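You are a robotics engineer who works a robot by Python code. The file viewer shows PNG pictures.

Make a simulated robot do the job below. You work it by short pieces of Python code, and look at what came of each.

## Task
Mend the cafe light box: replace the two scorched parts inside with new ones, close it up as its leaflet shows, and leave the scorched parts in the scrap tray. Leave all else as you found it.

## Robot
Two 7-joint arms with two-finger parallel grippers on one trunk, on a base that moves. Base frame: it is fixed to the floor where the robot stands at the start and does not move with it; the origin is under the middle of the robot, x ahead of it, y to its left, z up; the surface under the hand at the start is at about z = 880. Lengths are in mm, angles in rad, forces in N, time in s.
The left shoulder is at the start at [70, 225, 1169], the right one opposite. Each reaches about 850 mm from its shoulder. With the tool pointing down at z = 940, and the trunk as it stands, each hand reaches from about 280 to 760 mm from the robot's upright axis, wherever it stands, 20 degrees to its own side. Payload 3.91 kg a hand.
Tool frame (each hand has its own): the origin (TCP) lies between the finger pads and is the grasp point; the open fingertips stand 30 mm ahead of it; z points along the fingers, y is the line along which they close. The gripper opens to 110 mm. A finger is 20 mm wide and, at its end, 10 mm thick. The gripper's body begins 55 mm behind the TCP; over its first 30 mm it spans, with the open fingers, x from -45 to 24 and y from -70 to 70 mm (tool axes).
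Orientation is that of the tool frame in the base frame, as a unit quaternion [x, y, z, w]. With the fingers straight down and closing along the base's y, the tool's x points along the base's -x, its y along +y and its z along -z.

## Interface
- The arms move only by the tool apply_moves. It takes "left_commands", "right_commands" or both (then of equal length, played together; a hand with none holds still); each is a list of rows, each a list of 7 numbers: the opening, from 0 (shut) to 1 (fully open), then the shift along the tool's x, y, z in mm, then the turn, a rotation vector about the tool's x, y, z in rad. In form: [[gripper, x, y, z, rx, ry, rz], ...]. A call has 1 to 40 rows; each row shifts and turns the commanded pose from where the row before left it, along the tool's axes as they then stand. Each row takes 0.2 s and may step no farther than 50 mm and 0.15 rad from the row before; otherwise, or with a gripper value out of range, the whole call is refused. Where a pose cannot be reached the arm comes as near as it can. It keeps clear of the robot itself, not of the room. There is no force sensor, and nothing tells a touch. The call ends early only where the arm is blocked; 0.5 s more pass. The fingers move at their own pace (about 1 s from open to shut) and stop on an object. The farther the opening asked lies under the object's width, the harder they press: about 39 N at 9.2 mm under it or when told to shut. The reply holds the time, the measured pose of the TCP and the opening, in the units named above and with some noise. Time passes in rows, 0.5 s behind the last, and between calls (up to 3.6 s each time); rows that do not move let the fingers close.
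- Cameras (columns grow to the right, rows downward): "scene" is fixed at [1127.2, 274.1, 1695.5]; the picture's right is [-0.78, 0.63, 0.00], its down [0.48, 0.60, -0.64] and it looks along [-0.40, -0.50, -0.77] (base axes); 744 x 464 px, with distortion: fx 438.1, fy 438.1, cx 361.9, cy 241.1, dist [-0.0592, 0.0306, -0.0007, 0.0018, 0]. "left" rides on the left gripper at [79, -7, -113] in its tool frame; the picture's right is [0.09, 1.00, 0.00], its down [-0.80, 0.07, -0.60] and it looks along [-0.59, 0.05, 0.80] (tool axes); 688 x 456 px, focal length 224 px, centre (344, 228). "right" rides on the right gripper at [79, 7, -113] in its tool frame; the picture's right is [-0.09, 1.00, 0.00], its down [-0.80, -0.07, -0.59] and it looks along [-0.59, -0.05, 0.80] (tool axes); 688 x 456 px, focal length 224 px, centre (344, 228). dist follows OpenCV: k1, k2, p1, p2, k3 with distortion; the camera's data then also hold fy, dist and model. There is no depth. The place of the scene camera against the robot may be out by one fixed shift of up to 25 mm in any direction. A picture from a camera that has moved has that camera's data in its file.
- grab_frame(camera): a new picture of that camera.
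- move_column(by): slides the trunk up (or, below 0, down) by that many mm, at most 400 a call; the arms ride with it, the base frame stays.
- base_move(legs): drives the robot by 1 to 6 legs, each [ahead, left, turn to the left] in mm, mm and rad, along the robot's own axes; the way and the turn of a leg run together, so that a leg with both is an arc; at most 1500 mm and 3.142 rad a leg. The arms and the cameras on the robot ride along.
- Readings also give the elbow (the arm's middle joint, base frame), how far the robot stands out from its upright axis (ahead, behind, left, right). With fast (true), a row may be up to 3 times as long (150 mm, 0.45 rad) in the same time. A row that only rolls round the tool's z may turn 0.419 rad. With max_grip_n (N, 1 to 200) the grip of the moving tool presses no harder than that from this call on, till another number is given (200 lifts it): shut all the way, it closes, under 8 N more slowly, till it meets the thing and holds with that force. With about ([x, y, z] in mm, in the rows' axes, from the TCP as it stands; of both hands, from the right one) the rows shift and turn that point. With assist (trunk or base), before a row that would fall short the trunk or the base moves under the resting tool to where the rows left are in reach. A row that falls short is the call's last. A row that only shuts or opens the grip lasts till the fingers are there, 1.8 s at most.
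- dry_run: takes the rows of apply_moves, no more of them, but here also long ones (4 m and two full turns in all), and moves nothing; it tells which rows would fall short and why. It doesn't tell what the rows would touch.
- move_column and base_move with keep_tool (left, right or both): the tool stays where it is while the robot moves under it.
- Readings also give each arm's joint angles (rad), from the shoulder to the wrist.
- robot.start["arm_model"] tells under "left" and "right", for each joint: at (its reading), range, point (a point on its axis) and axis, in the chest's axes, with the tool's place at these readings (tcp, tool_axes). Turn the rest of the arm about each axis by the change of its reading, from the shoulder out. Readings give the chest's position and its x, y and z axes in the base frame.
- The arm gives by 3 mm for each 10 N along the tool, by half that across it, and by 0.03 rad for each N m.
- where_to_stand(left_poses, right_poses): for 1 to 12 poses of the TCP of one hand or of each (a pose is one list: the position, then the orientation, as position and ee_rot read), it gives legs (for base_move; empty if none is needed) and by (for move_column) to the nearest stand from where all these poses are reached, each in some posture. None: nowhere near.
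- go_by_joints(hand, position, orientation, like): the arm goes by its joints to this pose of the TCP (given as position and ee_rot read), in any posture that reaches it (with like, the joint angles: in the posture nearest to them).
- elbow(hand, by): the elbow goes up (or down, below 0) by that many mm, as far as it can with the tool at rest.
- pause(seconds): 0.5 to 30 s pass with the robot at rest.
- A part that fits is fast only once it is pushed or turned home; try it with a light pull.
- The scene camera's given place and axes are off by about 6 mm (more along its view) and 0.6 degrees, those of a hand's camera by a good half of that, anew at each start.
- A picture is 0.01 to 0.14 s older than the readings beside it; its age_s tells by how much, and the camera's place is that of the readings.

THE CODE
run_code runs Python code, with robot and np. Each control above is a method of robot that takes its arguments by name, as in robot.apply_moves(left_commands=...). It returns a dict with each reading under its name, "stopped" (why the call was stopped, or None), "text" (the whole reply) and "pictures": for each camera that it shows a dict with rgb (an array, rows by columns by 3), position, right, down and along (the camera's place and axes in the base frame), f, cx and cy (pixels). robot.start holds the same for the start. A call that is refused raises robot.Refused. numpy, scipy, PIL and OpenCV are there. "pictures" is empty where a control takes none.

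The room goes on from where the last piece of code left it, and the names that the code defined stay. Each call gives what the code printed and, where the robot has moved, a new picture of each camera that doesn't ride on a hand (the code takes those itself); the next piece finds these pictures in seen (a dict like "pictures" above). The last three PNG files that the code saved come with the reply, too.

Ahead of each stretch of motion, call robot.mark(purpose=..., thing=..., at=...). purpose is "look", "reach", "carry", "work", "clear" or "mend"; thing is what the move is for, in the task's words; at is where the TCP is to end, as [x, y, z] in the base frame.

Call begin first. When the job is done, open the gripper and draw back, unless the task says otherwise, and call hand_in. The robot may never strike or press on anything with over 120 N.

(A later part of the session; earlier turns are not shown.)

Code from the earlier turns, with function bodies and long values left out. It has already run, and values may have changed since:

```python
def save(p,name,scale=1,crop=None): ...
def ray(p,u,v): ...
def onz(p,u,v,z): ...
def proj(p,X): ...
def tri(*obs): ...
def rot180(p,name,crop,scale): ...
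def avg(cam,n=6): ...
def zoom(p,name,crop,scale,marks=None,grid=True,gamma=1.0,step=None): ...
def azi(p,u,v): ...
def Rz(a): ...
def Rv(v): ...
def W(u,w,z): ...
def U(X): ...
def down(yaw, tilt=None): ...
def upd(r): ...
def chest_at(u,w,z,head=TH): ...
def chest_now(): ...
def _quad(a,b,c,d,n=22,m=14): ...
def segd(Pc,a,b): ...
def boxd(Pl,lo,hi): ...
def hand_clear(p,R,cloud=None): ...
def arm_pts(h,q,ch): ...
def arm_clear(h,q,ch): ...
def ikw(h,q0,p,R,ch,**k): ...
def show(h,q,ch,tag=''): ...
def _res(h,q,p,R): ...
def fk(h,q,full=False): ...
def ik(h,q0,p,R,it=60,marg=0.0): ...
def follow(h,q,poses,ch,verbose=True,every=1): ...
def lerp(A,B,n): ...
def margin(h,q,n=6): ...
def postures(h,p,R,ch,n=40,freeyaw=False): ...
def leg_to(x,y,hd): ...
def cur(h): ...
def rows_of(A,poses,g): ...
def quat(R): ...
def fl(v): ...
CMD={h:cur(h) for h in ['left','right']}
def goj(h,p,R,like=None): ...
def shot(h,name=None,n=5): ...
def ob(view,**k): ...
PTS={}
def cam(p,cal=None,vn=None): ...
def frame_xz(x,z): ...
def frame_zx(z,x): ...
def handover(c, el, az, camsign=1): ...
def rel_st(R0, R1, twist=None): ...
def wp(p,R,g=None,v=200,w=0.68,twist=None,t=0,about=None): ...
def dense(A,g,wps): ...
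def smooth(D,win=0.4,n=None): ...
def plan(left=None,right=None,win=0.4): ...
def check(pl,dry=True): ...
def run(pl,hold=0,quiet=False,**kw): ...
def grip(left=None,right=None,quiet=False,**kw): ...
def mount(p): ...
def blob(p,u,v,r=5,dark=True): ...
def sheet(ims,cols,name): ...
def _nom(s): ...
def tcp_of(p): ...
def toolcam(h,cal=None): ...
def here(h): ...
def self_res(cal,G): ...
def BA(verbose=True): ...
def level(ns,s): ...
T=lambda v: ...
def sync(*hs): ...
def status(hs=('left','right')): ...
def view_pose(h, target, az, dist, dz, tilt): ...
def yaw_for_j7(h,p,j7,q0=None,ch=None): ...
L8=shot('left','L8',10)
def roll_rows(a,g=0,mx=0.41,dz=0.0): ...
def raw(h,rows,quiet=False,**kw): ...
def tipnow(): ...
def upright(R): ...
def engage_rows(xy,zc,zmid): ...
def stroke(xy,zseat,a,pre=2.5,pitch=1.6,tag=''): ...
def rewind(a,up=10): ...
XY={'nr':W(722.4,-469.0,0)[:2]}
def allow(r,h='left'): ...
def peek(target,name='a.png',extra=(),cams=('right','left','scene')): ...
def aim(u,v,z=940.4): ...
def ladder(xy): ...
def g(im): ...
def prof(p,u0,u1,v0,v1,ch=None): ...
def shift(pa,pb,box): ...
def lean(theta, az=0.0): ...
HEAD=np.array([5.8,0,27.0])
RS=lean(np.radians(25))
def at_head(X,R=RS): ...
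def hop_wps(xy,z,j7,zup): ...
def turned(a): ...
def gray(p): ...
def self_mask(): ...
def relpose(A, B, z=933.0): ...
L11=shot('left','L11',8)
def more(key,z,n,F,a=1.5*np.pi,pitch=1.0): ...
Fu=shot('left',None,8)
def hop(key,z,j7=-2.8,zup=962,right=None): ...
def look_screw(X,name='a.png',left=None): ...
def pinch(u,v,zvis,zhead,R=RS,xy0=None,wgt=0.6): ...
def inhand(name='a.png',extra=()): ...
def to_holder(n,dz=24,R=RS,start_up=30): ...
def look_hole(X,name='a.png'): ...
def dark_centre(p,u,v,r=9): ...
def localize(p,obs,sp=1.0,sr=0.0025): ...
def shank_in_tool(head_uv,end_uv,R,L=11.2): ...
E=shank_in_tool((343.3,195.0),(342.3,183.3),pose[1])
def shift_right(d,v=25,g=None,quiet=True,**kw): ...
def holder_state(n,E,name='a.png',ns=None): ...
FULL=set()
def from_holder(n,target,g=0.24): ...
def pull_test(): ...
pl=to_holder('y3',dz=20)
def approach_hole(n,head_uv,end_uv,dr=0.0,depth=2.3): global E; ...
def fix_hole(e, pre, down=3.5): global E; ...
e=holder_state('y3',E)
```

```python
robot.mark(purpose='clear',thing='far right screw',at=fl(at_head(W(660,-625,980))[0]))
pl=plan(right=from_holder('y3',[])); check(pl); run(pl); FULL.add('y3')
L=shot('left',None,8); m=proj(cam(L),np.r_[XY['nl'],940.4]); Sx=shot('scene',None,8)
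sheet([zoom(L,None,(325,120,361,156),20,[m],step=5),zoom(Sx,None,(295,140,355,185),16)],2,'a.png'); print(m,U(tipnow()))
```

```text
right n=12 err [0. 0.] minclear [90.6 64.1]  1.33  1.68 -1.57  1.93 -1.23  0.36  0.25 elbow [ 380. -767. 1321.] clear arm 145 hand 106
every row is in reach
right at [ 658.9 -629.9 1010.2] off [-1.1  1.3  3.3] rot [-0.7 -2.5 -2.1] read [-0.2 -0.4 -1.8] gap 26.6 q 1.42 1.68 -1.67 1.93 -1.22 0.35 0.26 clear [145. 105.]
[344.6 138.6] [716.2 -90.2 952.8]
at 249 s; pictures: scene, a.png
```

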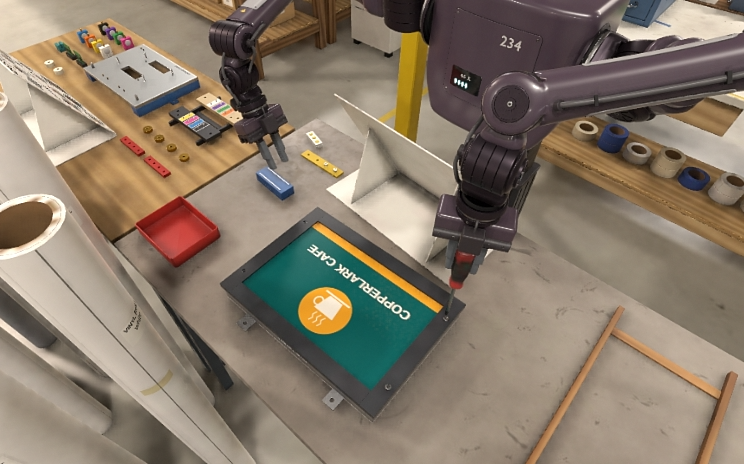

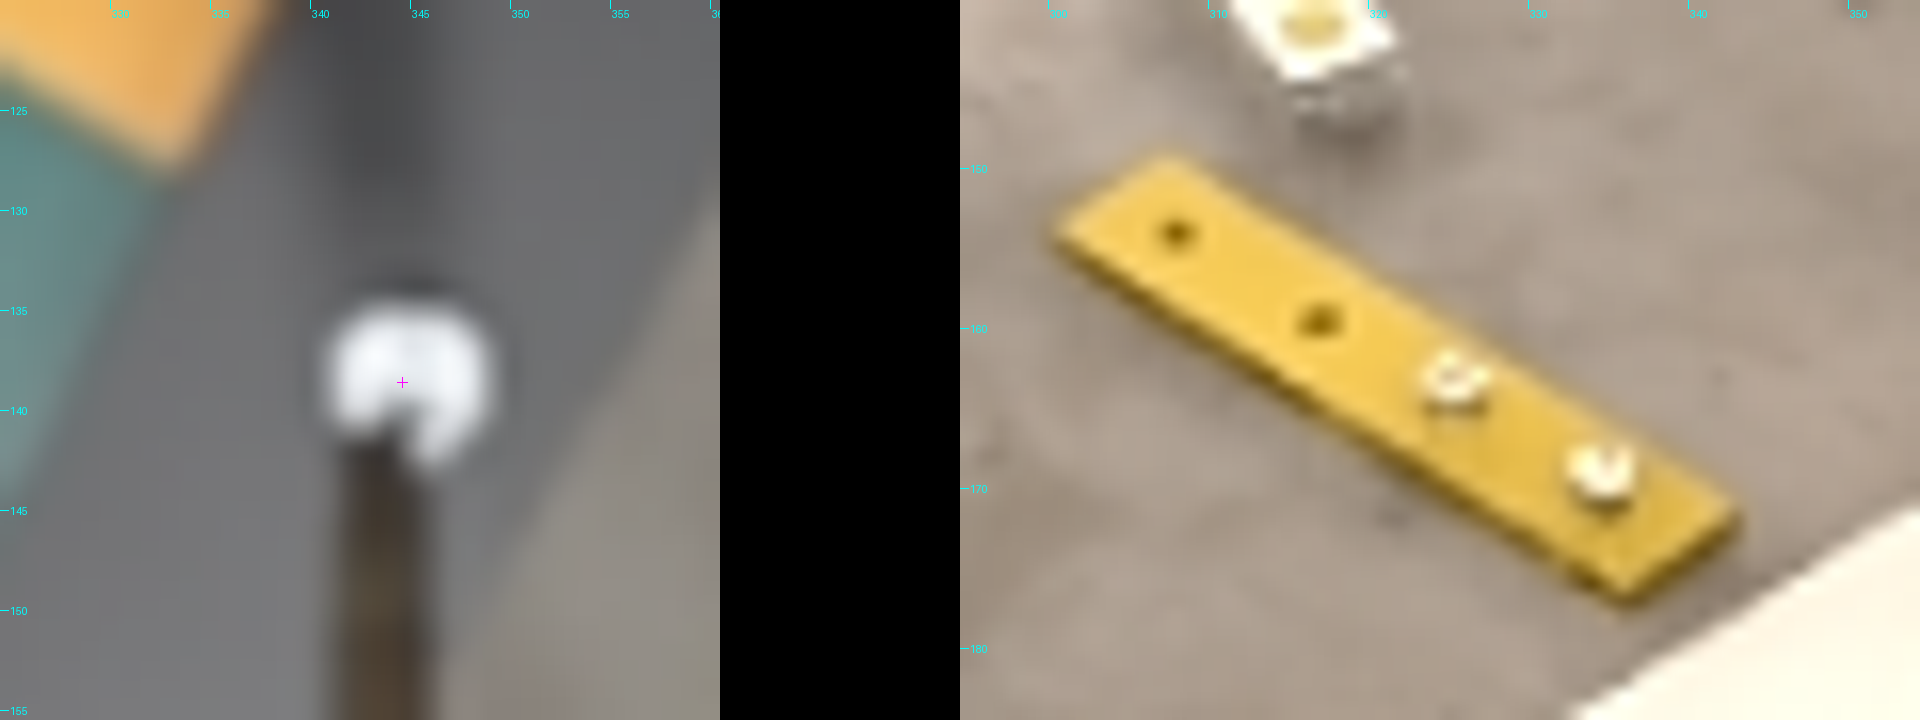

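```python
xy=aim(345.0,138.8)
robot.mark(purpose='work',thing='undo the near left screw',at=fl(np.r_[XY['nl'],937+181]))
t=stroke(xy,938.2,-5.75,pitch=1.0,tag='nl1'); Fl=[shot('left',None,8)]
XY['nl']=(xy+t[:2])/2
if np.linalg.norm(t[:2]-xy)<3 and t[2]<941: z=more('nl',939.1,6,Fl)
sheet([zoom(f,None,(333,130,353,150),20,step=5) for f in Fl[-4:]],4,'b.png')
```

```text
aim [717.4 -87.5 940.4]
nl1 tip [717.31, -87.99, 939.11] defl 2.5 twist lag 0.006 j7 2.831 [' [5.934, -0.175]']
nl2 tip [716.12, -85.71, 938.78] defl 1.4 twist lag -0.002 j7 2.852 [' [5.934, -0.175]']
   rise by pictures [-0.1, 0.07, 0.84] 0.996
nl3 tip [716.14, -85.56, 941.03] defl 3.5 twist lag 0.003 j7 2.836 [' [5.934, -0.175]']
   rise by pictures [0.05, -0.04, 0.7] 0.997
nl4 tip [715.72, -87.14, 941.51] defl 2.7 twist lag 0.007 j7 2.843 [' [5.934, -0.175]']
   rise by pictures [0.05, -0.04, 0.64] 0.995
nl5 tip [716.99, -86.53, 942.75] defl 3.1 twist lag 0.006 j7 2.845 [' [5.934, -0.175]']
   rise by pictures [-0.0, 0.05, 0.92] 0.995
nl6 tip [714.84, -84.57, 946.74] defl 6.0 twist lag 0.001 j7 2.847 [' [5.934, -0.175]']
   rise by pictures [-0.92, 1.86, 3.47] 0.996
not seated?
at 288 s; pictures: scene, b.png
```

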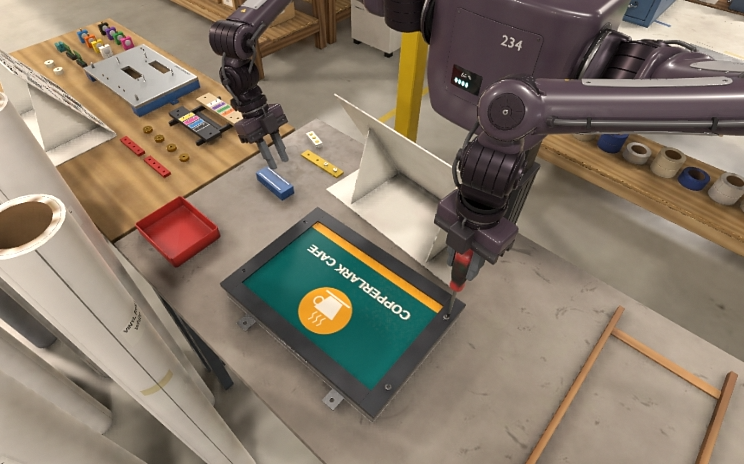

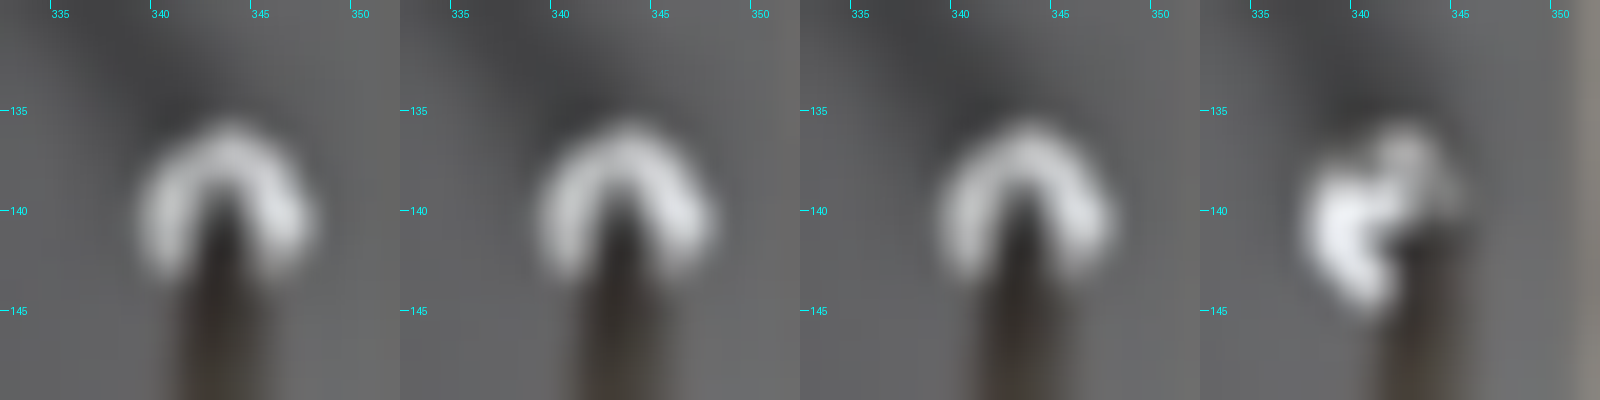

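```python
from scipy.ndimage import map_coordinates
def find_head(p,guess,rad=4.15,span=3.2):
    g=p['rgb'].astype(float).mean(2); best=None; an=np.radians(np.arange(0,360,10))
    for du in np.arange(-span,span+.01,0.1):
        for dv in np.arange(-span,span+.01,0.1):
            c=np.array(guess)+[du,dv]; ring=lambda r:(c[0]+r*np.cos(an),c[1]+r*np.sin(an))
            ui,vi=ring(rad-1.1); uo,vo=ring(rad+1.1); um,vm=ring(rad)
            ok=~((np.abs(um-343.4)<3.6)&(vm>139.0))
            d=(map_coordinates(g,[vi,ui],order=1)-map_coordinates(g,[vo,uo],order=1))[ok]
            s=np.mean(np.sign(d)*np.sqrt(np.abs(d)))
            if best is None or s>best[0]: best=(s,c)
    return best[1],best[0]
print(find_head(L11,(342.7,138.6)),find_head(Fu,(343,139)),find_head(L,(344.6,138.6)),find_head(L8,(343,137.5)))
rewind(1.5*np.pi,up=13)
L=shot('left',None,8); m=proj(cam(L),np.r_[XY['nl'],944.3]); c,s=find_head(L,m); print(m,c,s,U(tipnow()))
zoom(L,'a.png',(325,120,361,156),20,[c],step=5);
```

```text
(array([342.2, 140.8]), np.float64(10.822679068286451)) (array([342.1, 139.1]), np.float64(8.553030408736205)) (array([344.9, 139. ]), np.float64(10.74433017221497)) (array([343.2, 137.2]), np.float64(9.987118341097167))
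[343.1 137.1] [342.8 139.1] 10.090493679886889 [716.6 -87.5 954.8]
at 291 s; pictures: scene, a.png
```

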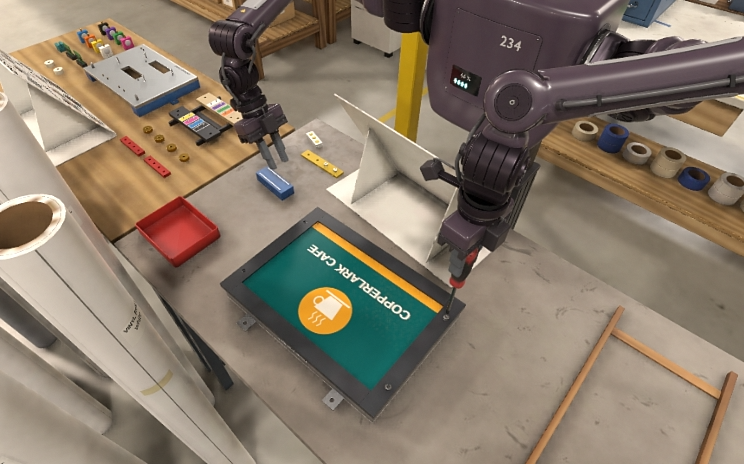

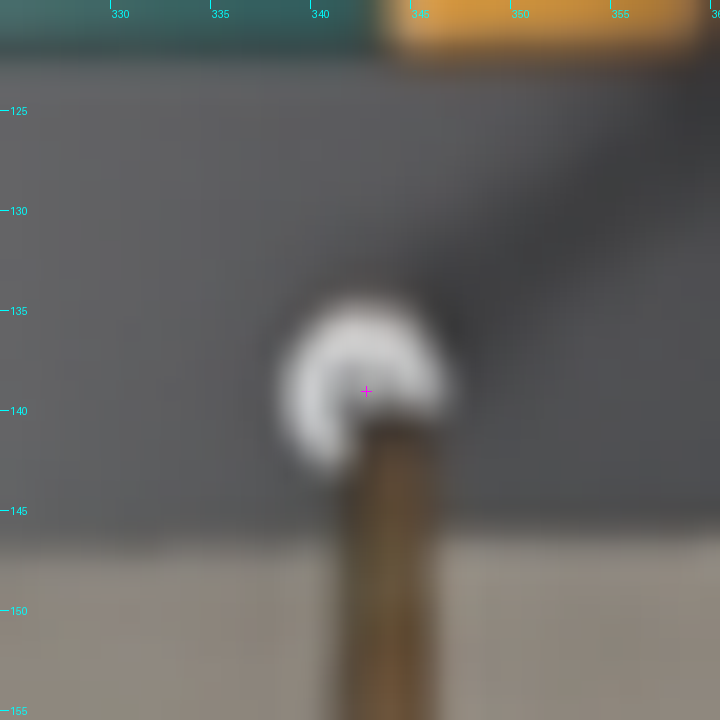

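```python
def vstroke(key,zseat,a,pre=2.5,pitch=1.0,F=None):
    L=shot('left',None,5); m=proj(cam(L),np.r_[XY[key],zseat+2.5]); c,s=find_head(L,m)
    xy=onz(cam(L),*c,zseat+2.5)[:2]
    if s<4: zoom(L,'a.png',(325,120,361,156),20,[c],step=5); raise RuntimeError(f'head unclear {s}')
    t=stroke(xy,zseat,a,pre=pre,pitch=pitch,tag=key)
    L=shot('left',None,6); c2,s2=find_head(L,(343.6,140.2),span=2.5); ok=np.linalg.norm(c2-[343.6,140.2])<1.0
    d=None
    if F is not None:
        F.append(L)
        if len(F)>1:
            try: d=relpose(F[-2],F[-1])[0]
            except Exception as ex: pass
    print('    aim',U(np.r_[xy,0])[:2],'seated' if ok else 'NOT seated',c2,'rise',None if d is None else round(float(d[2]),2))
    return ok,t
Fl=Fl[:-1]
ok,t=vstroke('nl',942.2,-1.5*np.pi,F=Fl)
if ok:
    rewind(1.5*np.pi); ok,t=vstroke('nl',943.0,-1.5*np.pi,F=Fl,pitch=0.6)
sheet([zoom(f,None,(333,130,353,150),20,step=5) for f in Fl[-3:]],3,'b.png')
```

```text
nl tip [716.97, -85.72, 943.95] defl 3.5 twist lag 0.007 j7 2.834 [' [5.934, -0.175]']
    aim [717.8 -85.3] seated [343.8 140.1] rise 1.3
nl tip [717.38, -86.98, 942.47] defl 1.5 twist lag -0.000 j7 2.836 [' [5.934, -0.175]']
    aim [717.1 -85.9] seated [344.  140.1] rise -0.0
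at 302 s; pictures: scene, b.png
```

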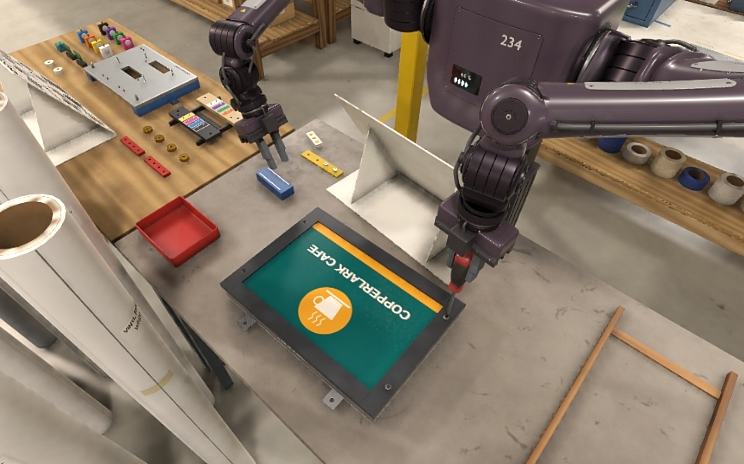

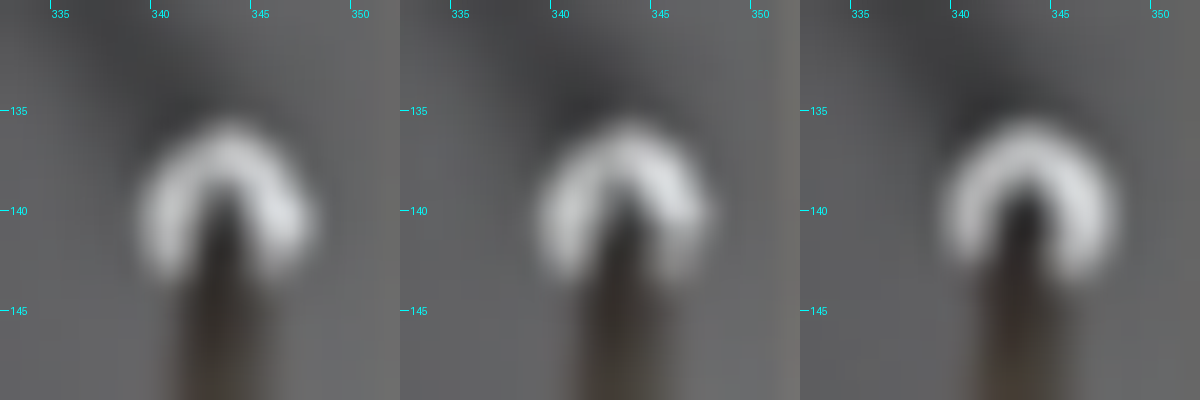

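```python
XY['nl']=W(716.8,-86.5,0)[:2]
p,R=CMD['left']; Pp=W(760,110,1170); Rl,tw=yaw_for_j7('left',Pp,0.6); sync('right')
def to_screw(key,dz=22): 
    X=np.r_[XY[key],943.3]
    return [wp(*at_head(W(735,-480,985)),v=220),wp(*at_head(X+W(0,-25,32)),v=220),wp(*at_head(X+[0,0,dz]),v=80)]
pl=plan(left=[wp(p+[0,0,20],R,v=50),wp(Pp,Rl,twist=tw,v=150,w=1.2),wp(Pp,Rl,t=0.6)],right=to_screw('nl')); check(pl)
robot.mark(purpose='reach',thing='near left screw',at=fl(at_head(np.r_[XY['nl'],943.3])[0]))
run(pl,fast=True,hold=1)
Rv_=look_screw(np.r_[XY['nl'],944.3])
```

```text
left n=16 err [0. 0.] minclear [137.9  83.9]  2.53  1.05 -2.43  1.88 -1.47  0.41  0.60 elbow [ 499.  235. 1448.] clear arm 218 hand 238
right n=16 err [0. 0.] minclear [83.  68.1]  1.36  0.13 -1.64  1.60 -1.04 -0.15  1.39 elbow [ 686. -487. 1261.] clear arm 83 hand 72
every row is in reach
left at [ 761.7  110.5 1169. ] off [ 1.7  0.5 -1. ] rot [-5.5 -0.   2.2] read [-0.2  0.5  0.6] gap 28.8 q 2.54 1.04 -2.44 1.88 -1.46 0.42 0.61 clear [218. 241.]
right at [719.3 -94.3 992.1] off [ 2.5 -1.6 -0.1] rot [ 0.1 -2.4 -2. ] read [-0.6 -0.9 -1.6] gap 26.6 q 1.34 0.15 -1.63 1.61 -1.05 -0.17 1.38 clear [82. 76.]
right pred [346.6 174.2]
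at 306 s; pictures: scene, a.png
```

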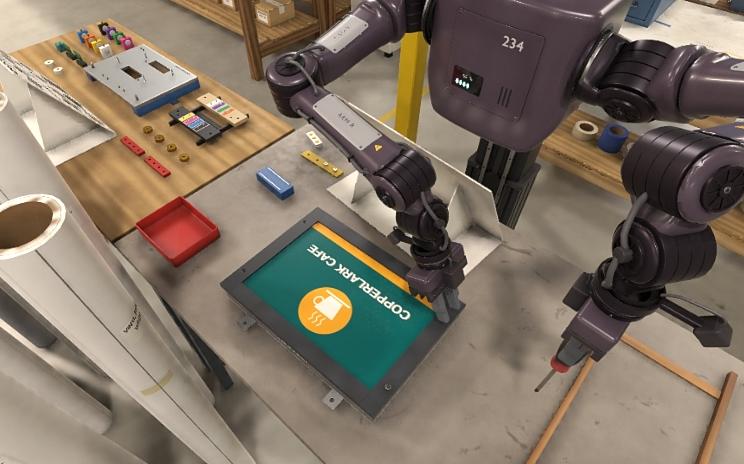

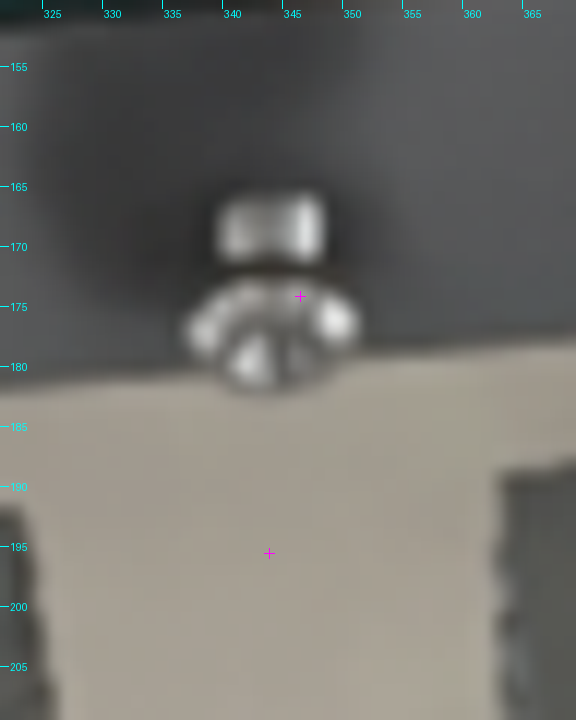

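```python
XY['fl']=W(896.8,-84.8,0)[:2]
c=cam(Rv_); feats={'fl':np.r_[XY['fl'],944.3],'cnl':PTS['cnl'],'cfl':PTS['cfl']}
def patches(p,feats,name='a.png',r=14,s=16,c=None,gamma=0.75):
    c=c or cam(p); ims=[]
    for k,X in feats.items():
        m=proj(c,X); u,v=m.round().astype(int); print(k,m); ims.append(zoom(p,None,(u-r,v-r,u+r,v+r),s,[m],step=5,gamma=gamma))
    sheet(ims,min(4,len(ims)),name)
patches(Rv_,feats); save(Rv_,'b.png',2)
```

```text
fl [123.5 193.4]
cnl [412.7 169.4]
cfl [ 87.  199.1]
at 306 s; pictures: a.png, b.png
```

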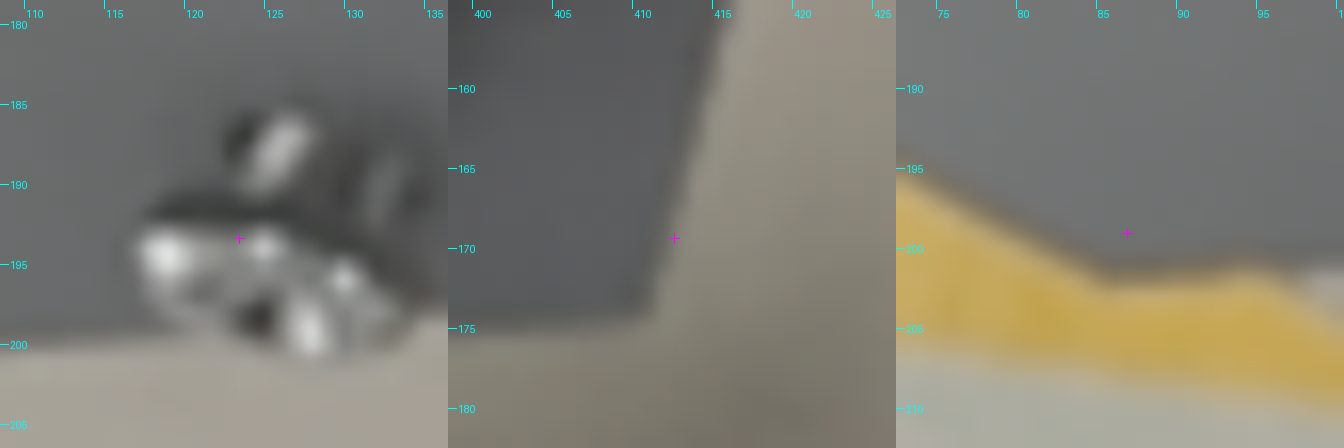

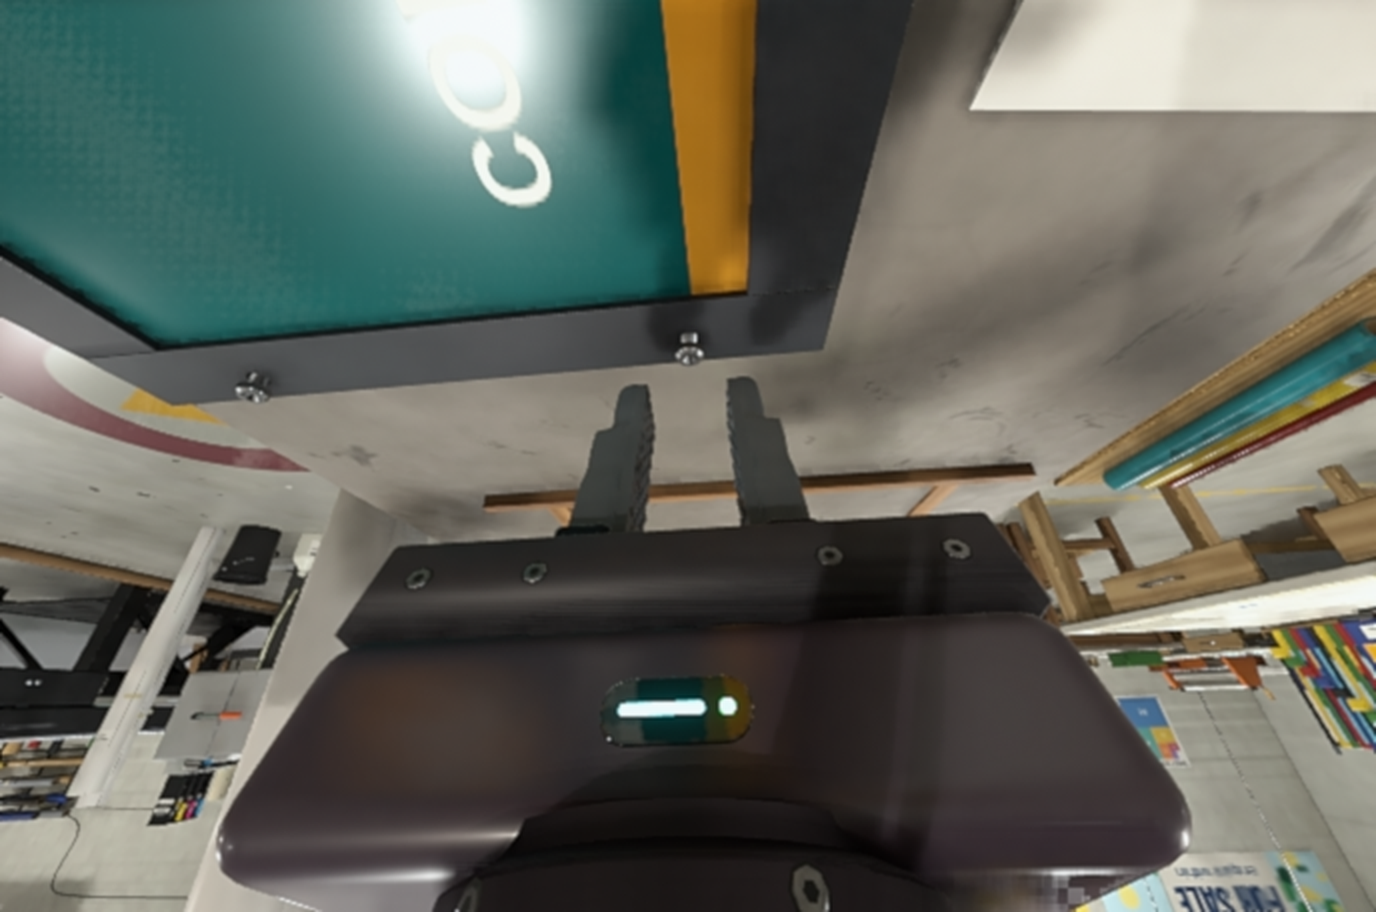

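```python
cl,pose=localize(Rv_,[(np.r_[XY['nl'],944.3],(344.2,177.3)),(PTS['cnl']+[0,0,0.8],(411.3,174.3)),(PTS['cfl']+[0,0,0.8],(85.3,202.2))],sp=1.5)
print(U(pose[0])); X=onz(cl,344.2,177.3,944.3); print(U(X))
CMD['right']=pose
run(plan(right=[wp(*at_head(np.r_[X[:2],942.8]),v=35)]),quiet=True); grip(right=0)
Rg=shot('right',None,8); patches(Rg,{'nl':np.r_[XY['nl'],944.3],'cnl':PTS['cnl']+[0,0,0.8],'cfl':PTS['cfl']+[0,0,0.8]})
robot.mark(purpose='carry',thing='near left screw to the screw holder',at=fl(at_head(PTS['y2']+[0,0,6])[0]))
print(pull_test()); inhand('b.png');
```

```text
loc [ 1.9 -2.4  0.   1.8 -1.4 -3. ] res 0.55
[717.4 -95.4 989.8]
[717.  -87.1 944.3]
right at [717.1 -92.7 970. ] off [0.1 0.5 0.3] rot [1.7 7.4 0.5] read [-0.7 -0.4 -1. ] gap 9.7 q 1.31 0.13 -1.65 1.58 -1.01 -0.17 1.34 clear [75. 85.]
nl [344.3 197. ]
cnl [415.  190.8]
cfl [ 65.8 222.6]
pull: dz 4.6
True
at 310 s; pictures: scene, a.png, b.png
```

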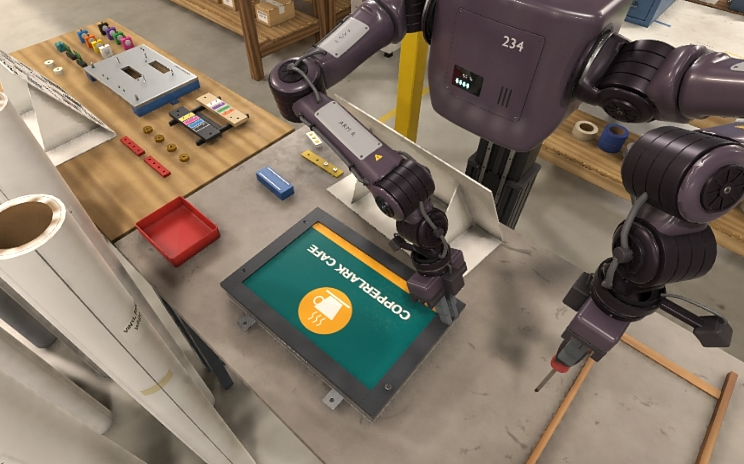

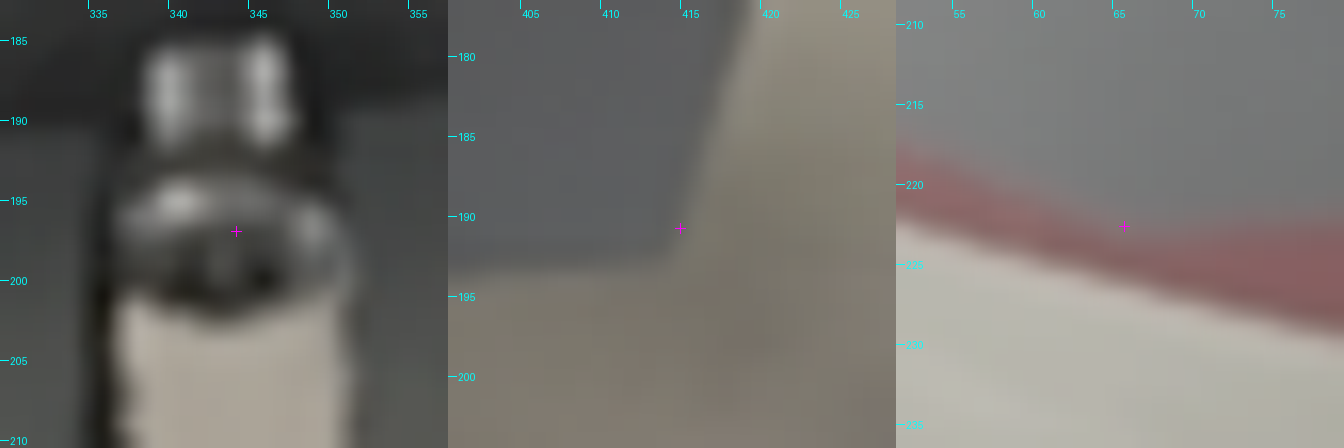

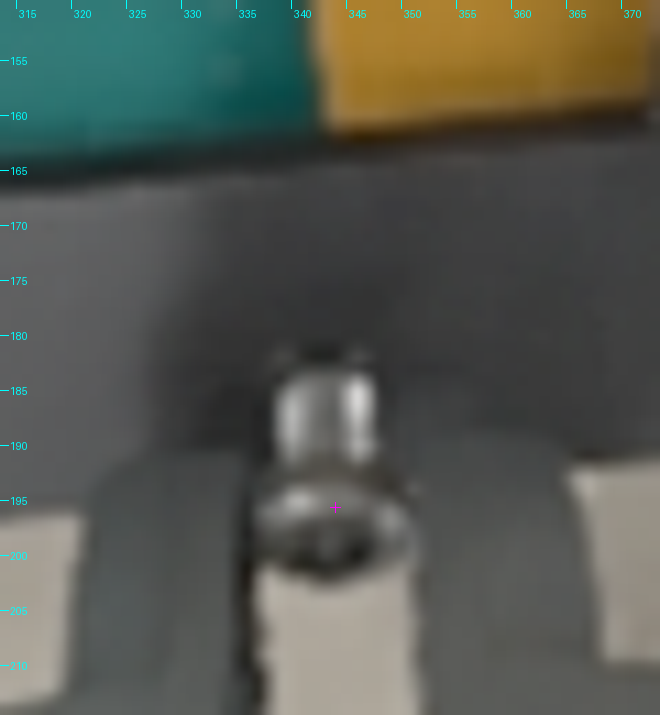

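```python
def head_range(Rg,obs,headX):
    cl,pose=localize(Rg,obs,sp=1.5); Xh=pose[1].T@(headX-pose[0]); o=toolcam('right')['position']
    dr=np.linalg.norm(Xh-o)-np.linalg.norm(HEAD-o); print('head in tool',Xh,'dr',dr); return dr
hx=np.r_[XY['nl'],944.3]
DR=head_range(Rg,[(hx,(343.8,197.3)),(PTS['cnl']+[0,0,0.8],(414.4,192.7)),(PTS['cfl']+[0,0,0.8],(66,223.3))],hx)
def to_holder(n,dz=20,R=RS,start_up=28,via=True):
    p,R0=CMD['right']; Y=PTS[n]
    wps=[wp(p+[0,0,start_up],R0,v=70)]+([wp(*at_head(W(735,-480,985),R),v=220)] if via else [])+[wp(*at_head(W(660,-625,975),R),v=220),wp(*at_head(np.r_[Y[:2],0]+W(20,-35 if n in('y4','y3') else 0,945),R),v=200),wp(*at_head(Y+[0,0,dz],R),v=120)]
    return plan(right=wps)
pl=to_holder('y2',dz=19); check(pl); run(pl); Rh=look_hole(PTS['y2'])
```

```text
loc [ 0.3 -0.4 -0.5  1.8  0.4 -1.4] res 0.8
head in tool [ 4.4 -0.2 26. ] dr -0.2200754066066395
right n=22 err [0. 0.] minclear [76.8 69. ]  1.24  2.01 -1.94  2.05 -0.92  0.27 -0.05 elbow [ 288. -742. 1356.] clear arm 123 hand 98
every row is in reach
right at [ 511.3 -649.7  932.5] off [0.8 1.9 0.2] rot [4.2 6.7 1.1] read [ 0.3 -2.2 -0. ] gap 9.7 q 1.26 2.00 -1.94 2.06 -0.95 0.27 -0.03 clear [123.  97.]
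pred [343.5 172.7]
at 315 s; pictures: scene, a.png
```

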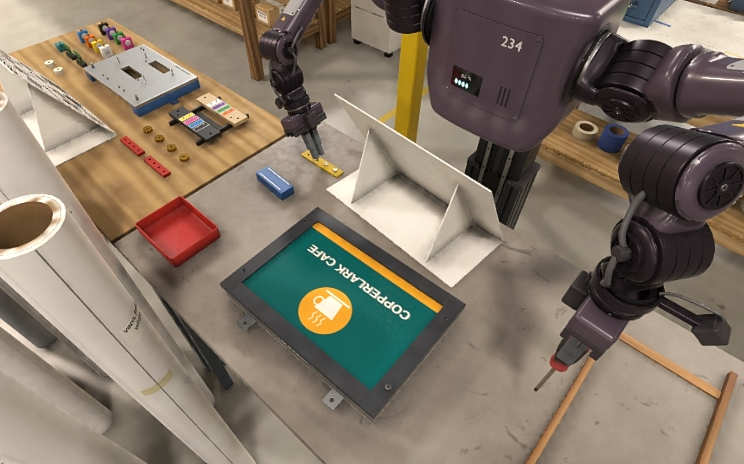

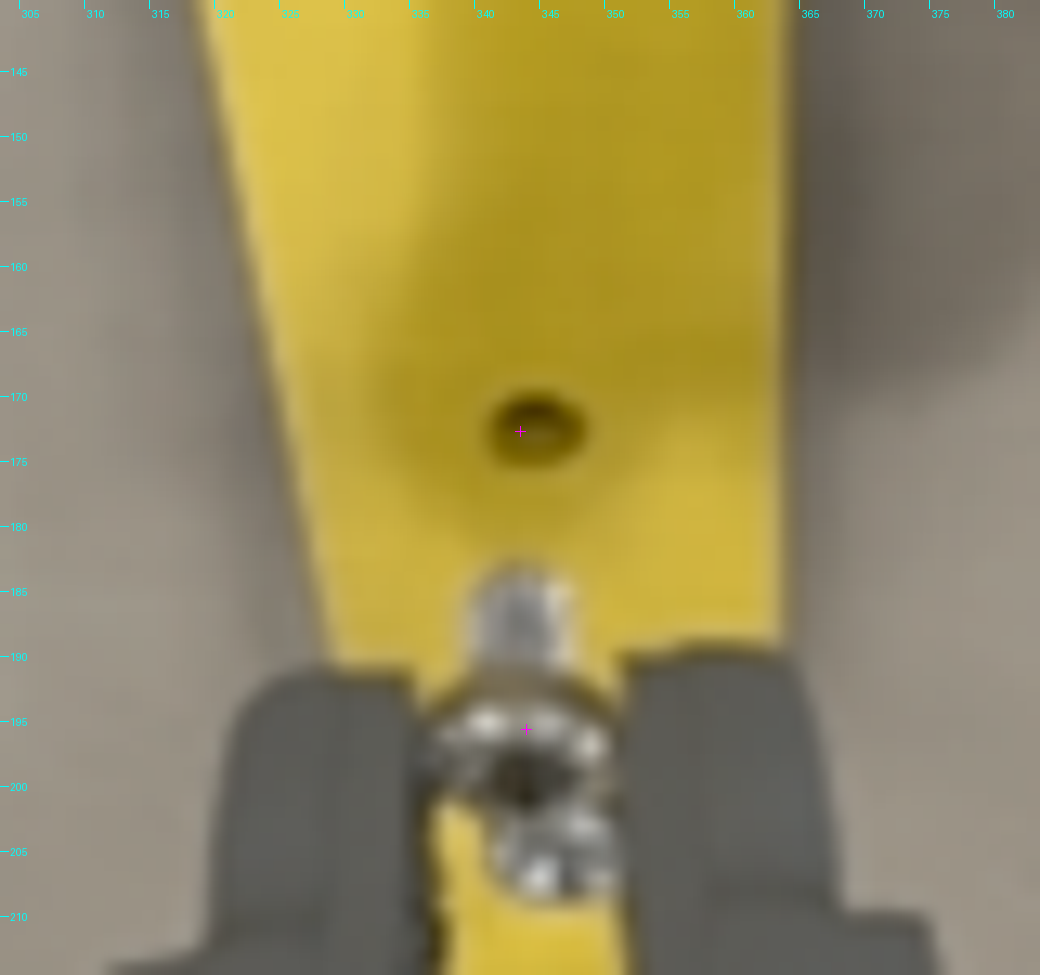

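```python
approach_hole('y2',(343.6,197.4),(343.3,185.3),dr=0.3,depth=2.3)
e=holder_state('y2',E)
```

```text
[array([341.3, 133.3]), array([344.7, 172.5])]
loc [-0.8  0.  -1.2 -0.7 -0.5 -0.3] res 0.325
head [ 4.7 -0.4 26.4] end [ 9.2 -0.2 36.4] lean of the screw [-0.2  0.2  0.2]
end - hole [1.7 2.2 9.8]
right at [ 509.9 -652.   920.9] off [1.1 1.9 0.6] rot [4.7 7.4 0.2] read [ 0.7 -0.2 -0.6] gap 9.7 q 1.25 1.98 -1.97 2.03 -0.91 0.27 -0.04 clear [126.  99.]
loc [-1.3 -0.3 -0.1  0.3 -1.  -0.4] res 0.05
end - hole [0.81, 0.61, -2.83] 1
at 317 s; pictures: scene, a.png
```

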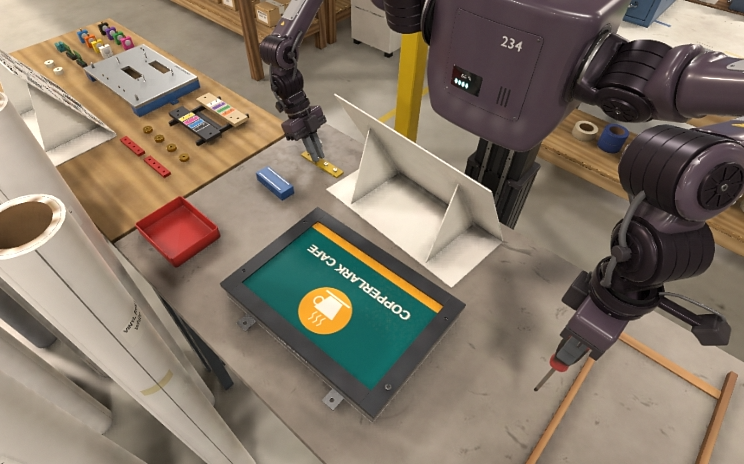

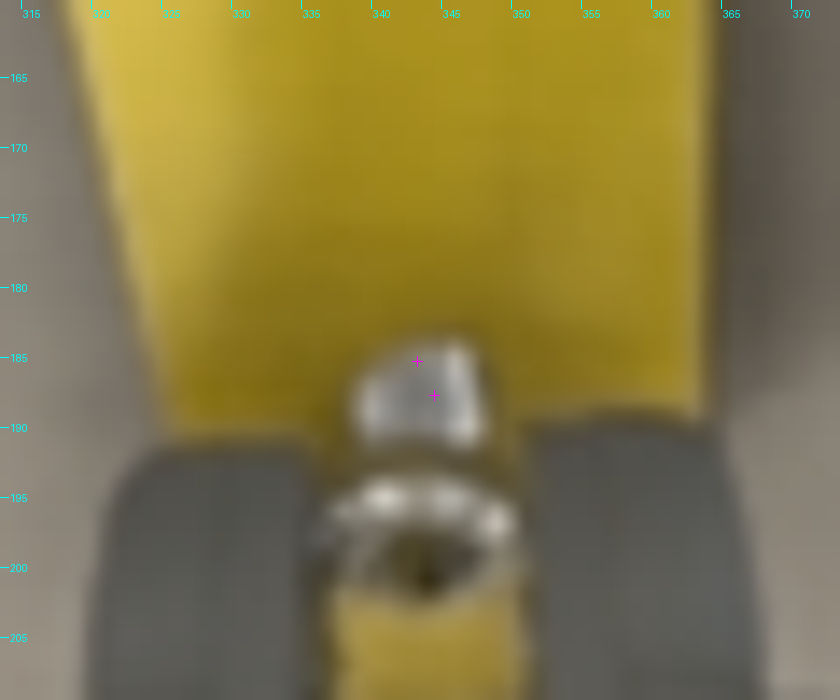

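```python
shift_right(W(-0.6,-0.3,-1.8),v=8); inhand('b.png')
robot.mark(purpose='reach',thing='far left screw',at=fl(at_head(np.r_[XY['fl'],943.3])[0]))
pl=plan(right=from_holder('y2',to_screw('fl'))); check(pl); run(pl); FULL.add('y2')
Rv_=shot('right',None,8); cf={'fl':np.r_[XY['fl'],944.3],'cnl':PTS['cnl']+[0,0,0.8],'cfl':PTS['cfl']+[0,0,0.8]}; patches(Rv_,cf)
```

```text
right n=27 err [0. 0.] minclear [93.4 89.2]  1.44 -0.20 -1.71  0.65 -1.06  0.30  0.91 elbow [ 680. -388. 1283.] clear arm 94 hand 248
every row is in reach
right at [897.4 -86.  993.6] off [0.6 5.  1.3] rot [1.7 3.  1.3] read [-0.4 -1.7 -1.9] gap 26.4 q 1.44 -0.20 -1.71 0.65 -1.06 0.29 0.91 clear [ 99. 249.]
fl [342.9 166.8]
cnl [658.4 140.9]
cfl [280.2 176.6]
at 325 s; pictures: scene, b.png, a.png
```

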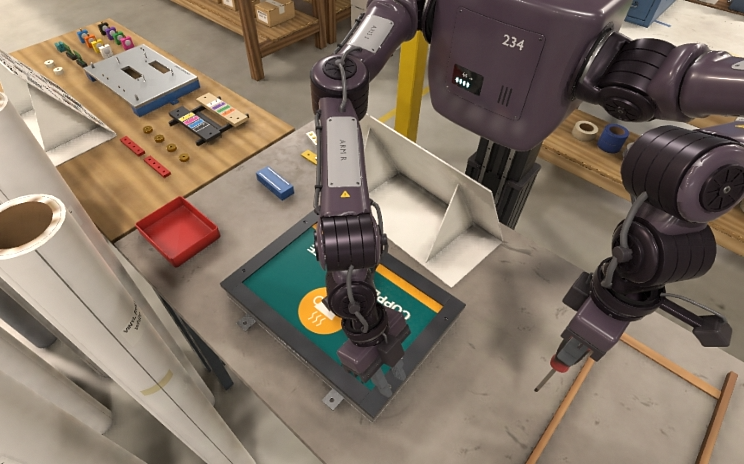

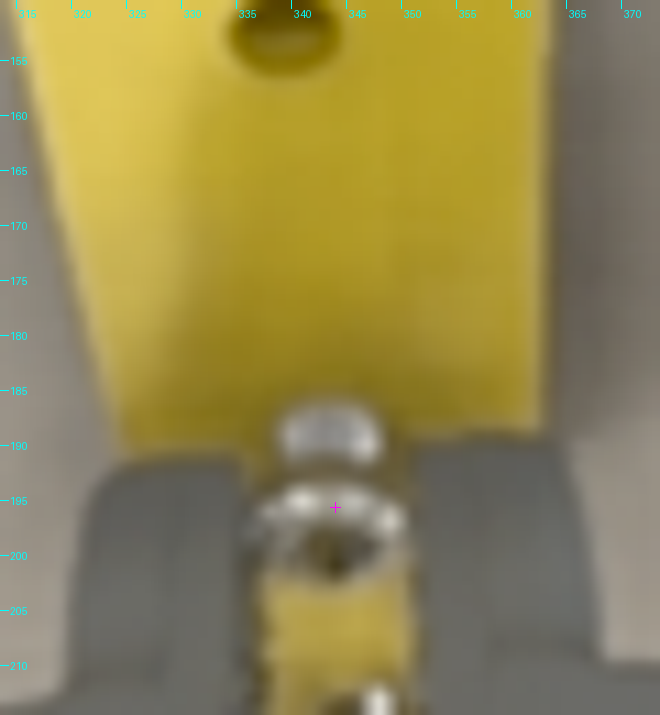

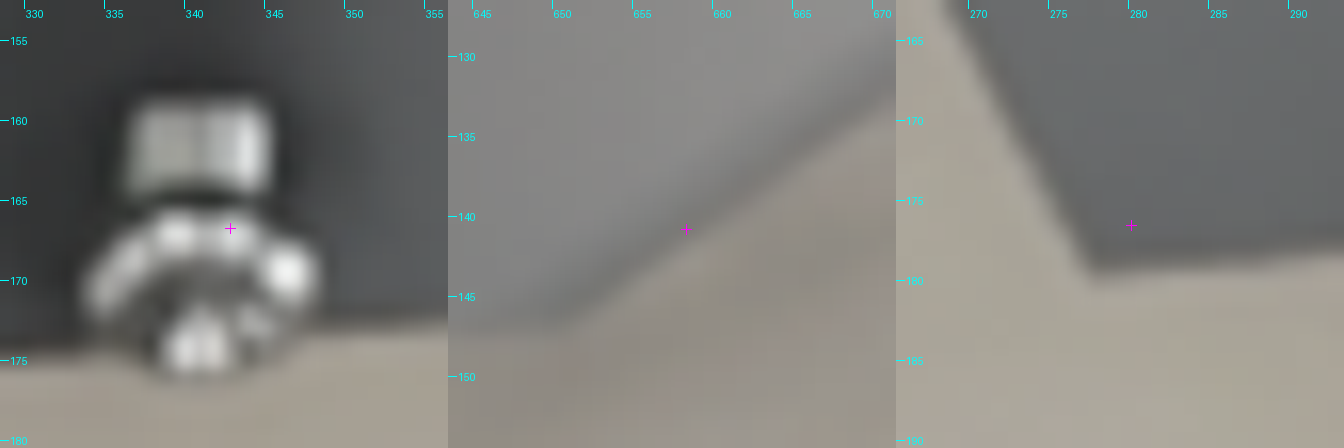

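```python
cl,pose=localize(Rv_,[(cf['fl'],(341.0,170.7)),(cf['cnl'],(650.5,147.2)),(cf['cfl'],(277.5,180.1))],sp=1.5)
X=onz(cl,341.0,170.7,944.3); print(U(pose[0]),U(X))
CMD['right']=pose
run(plan(right=[wp(*at_head(np.r_[X[:2],942.8]),v=35)]),quiet=True); grip(right=0)
Rg=shot('right',None,8); patches(Rg,cf)
robot.mark(purpose='carry',thing='far left screw to the screw holder',at=fl(at_head(PTS['y1']+[0,0,6])[0]))
print(pull_test()); inhand('b.png');
```

```text
loc [ 0.7 -2.4 -1.   2.   7.9 -3.3] res 0.55
[895.4 -88.  991.7] [896.4 -84.9 944.3]
right at [898.5 -90.5 971.6] off [2.1 0.6 1.9] rot [ 1.9  0.9 -6.2] read [-0.5 -1.4 -0.7] gap 9.7 q 1.40 -0.21 -1.73 0.61 -1.02 0.28 0.89 clear [ 92. 253.]
fl [346.3 194.6]
cnl [678.5 166.2]
cfl [281.3 202. ]
pull: dz 3.4
True
at 328 s; pictures: scene, a.png, b.png
```

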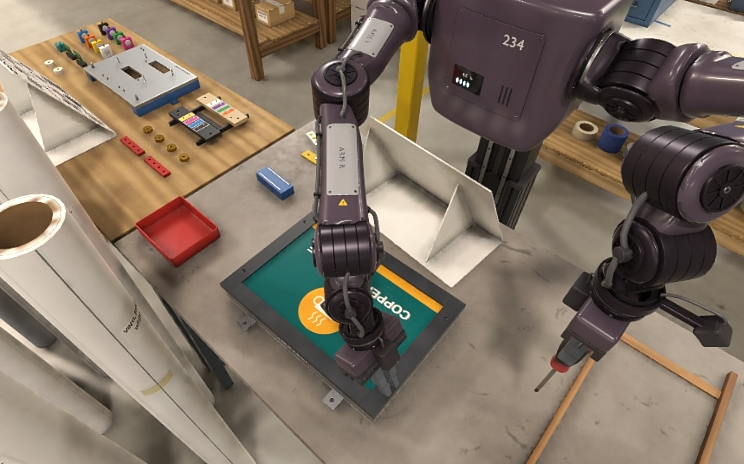

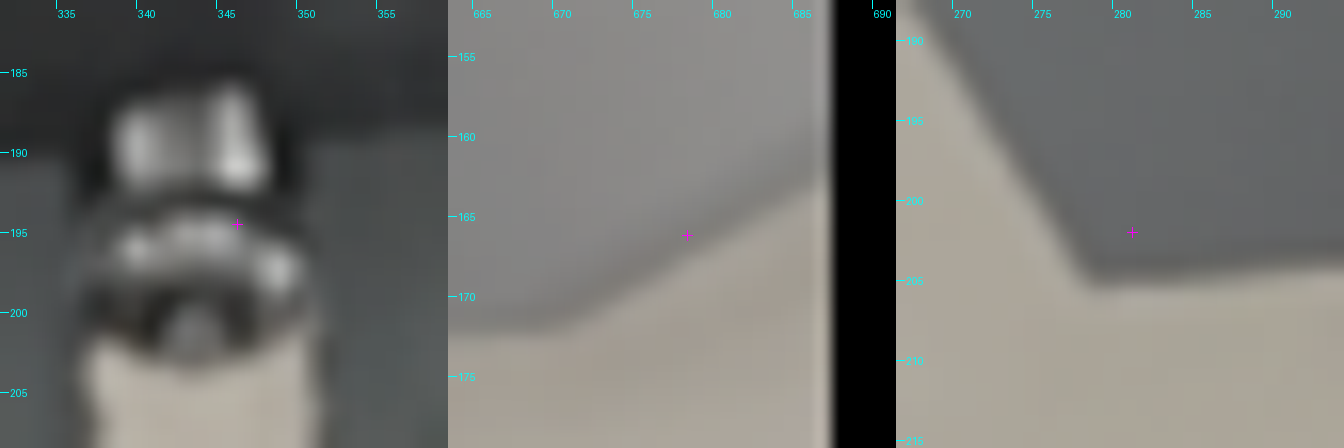

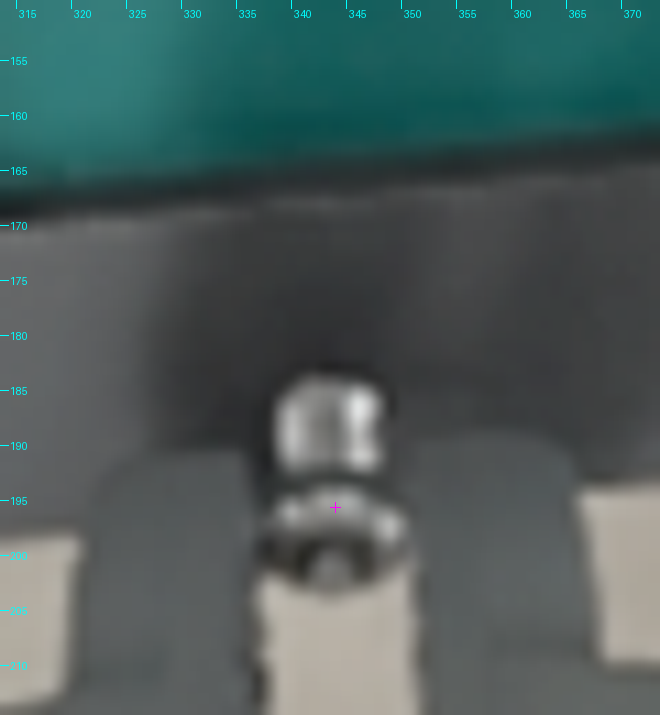

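```python
DR=head_range(Rg,[(cf['fl'],(343.6,198.2)),(cf['cnl'],(670.5,172.2)),(cf['cfl'],(278.3,205.6))],cf['fl'])
pl=to_holder('y1',dz=19); check(pl); run(pl); Rh=look_hole(PTS['y1'])
```

```text
loc [ 1.3 -2.4 -0.9  2.1  5.9 -3.4] res 0.35
head in tool [ 3.9 -0.7 26.3] dr 0.3140094401943827
right n=24 err [0. 0.] minclear [93.4 91.5]  1.18  1.98 -1.90  1.94 -0.92  0.36 -0.11 elbow [ 297. -745. 1364.] clear arm 158 hand 133
every row is in reach
right at [ 507.5 -683.6  932.9] off [-2.6  3.1  0.6] rot [ 1.   1.1 -6.5] read [ 0.7 -1.2 -0.8] gap 9.7 q 1.17 2.00 -1.88 1.97 -0.92 0.35 -0.09 clear [155. 129.]
pred [339.1 171.7]
at 334 s; pictures: scene, a.png
```

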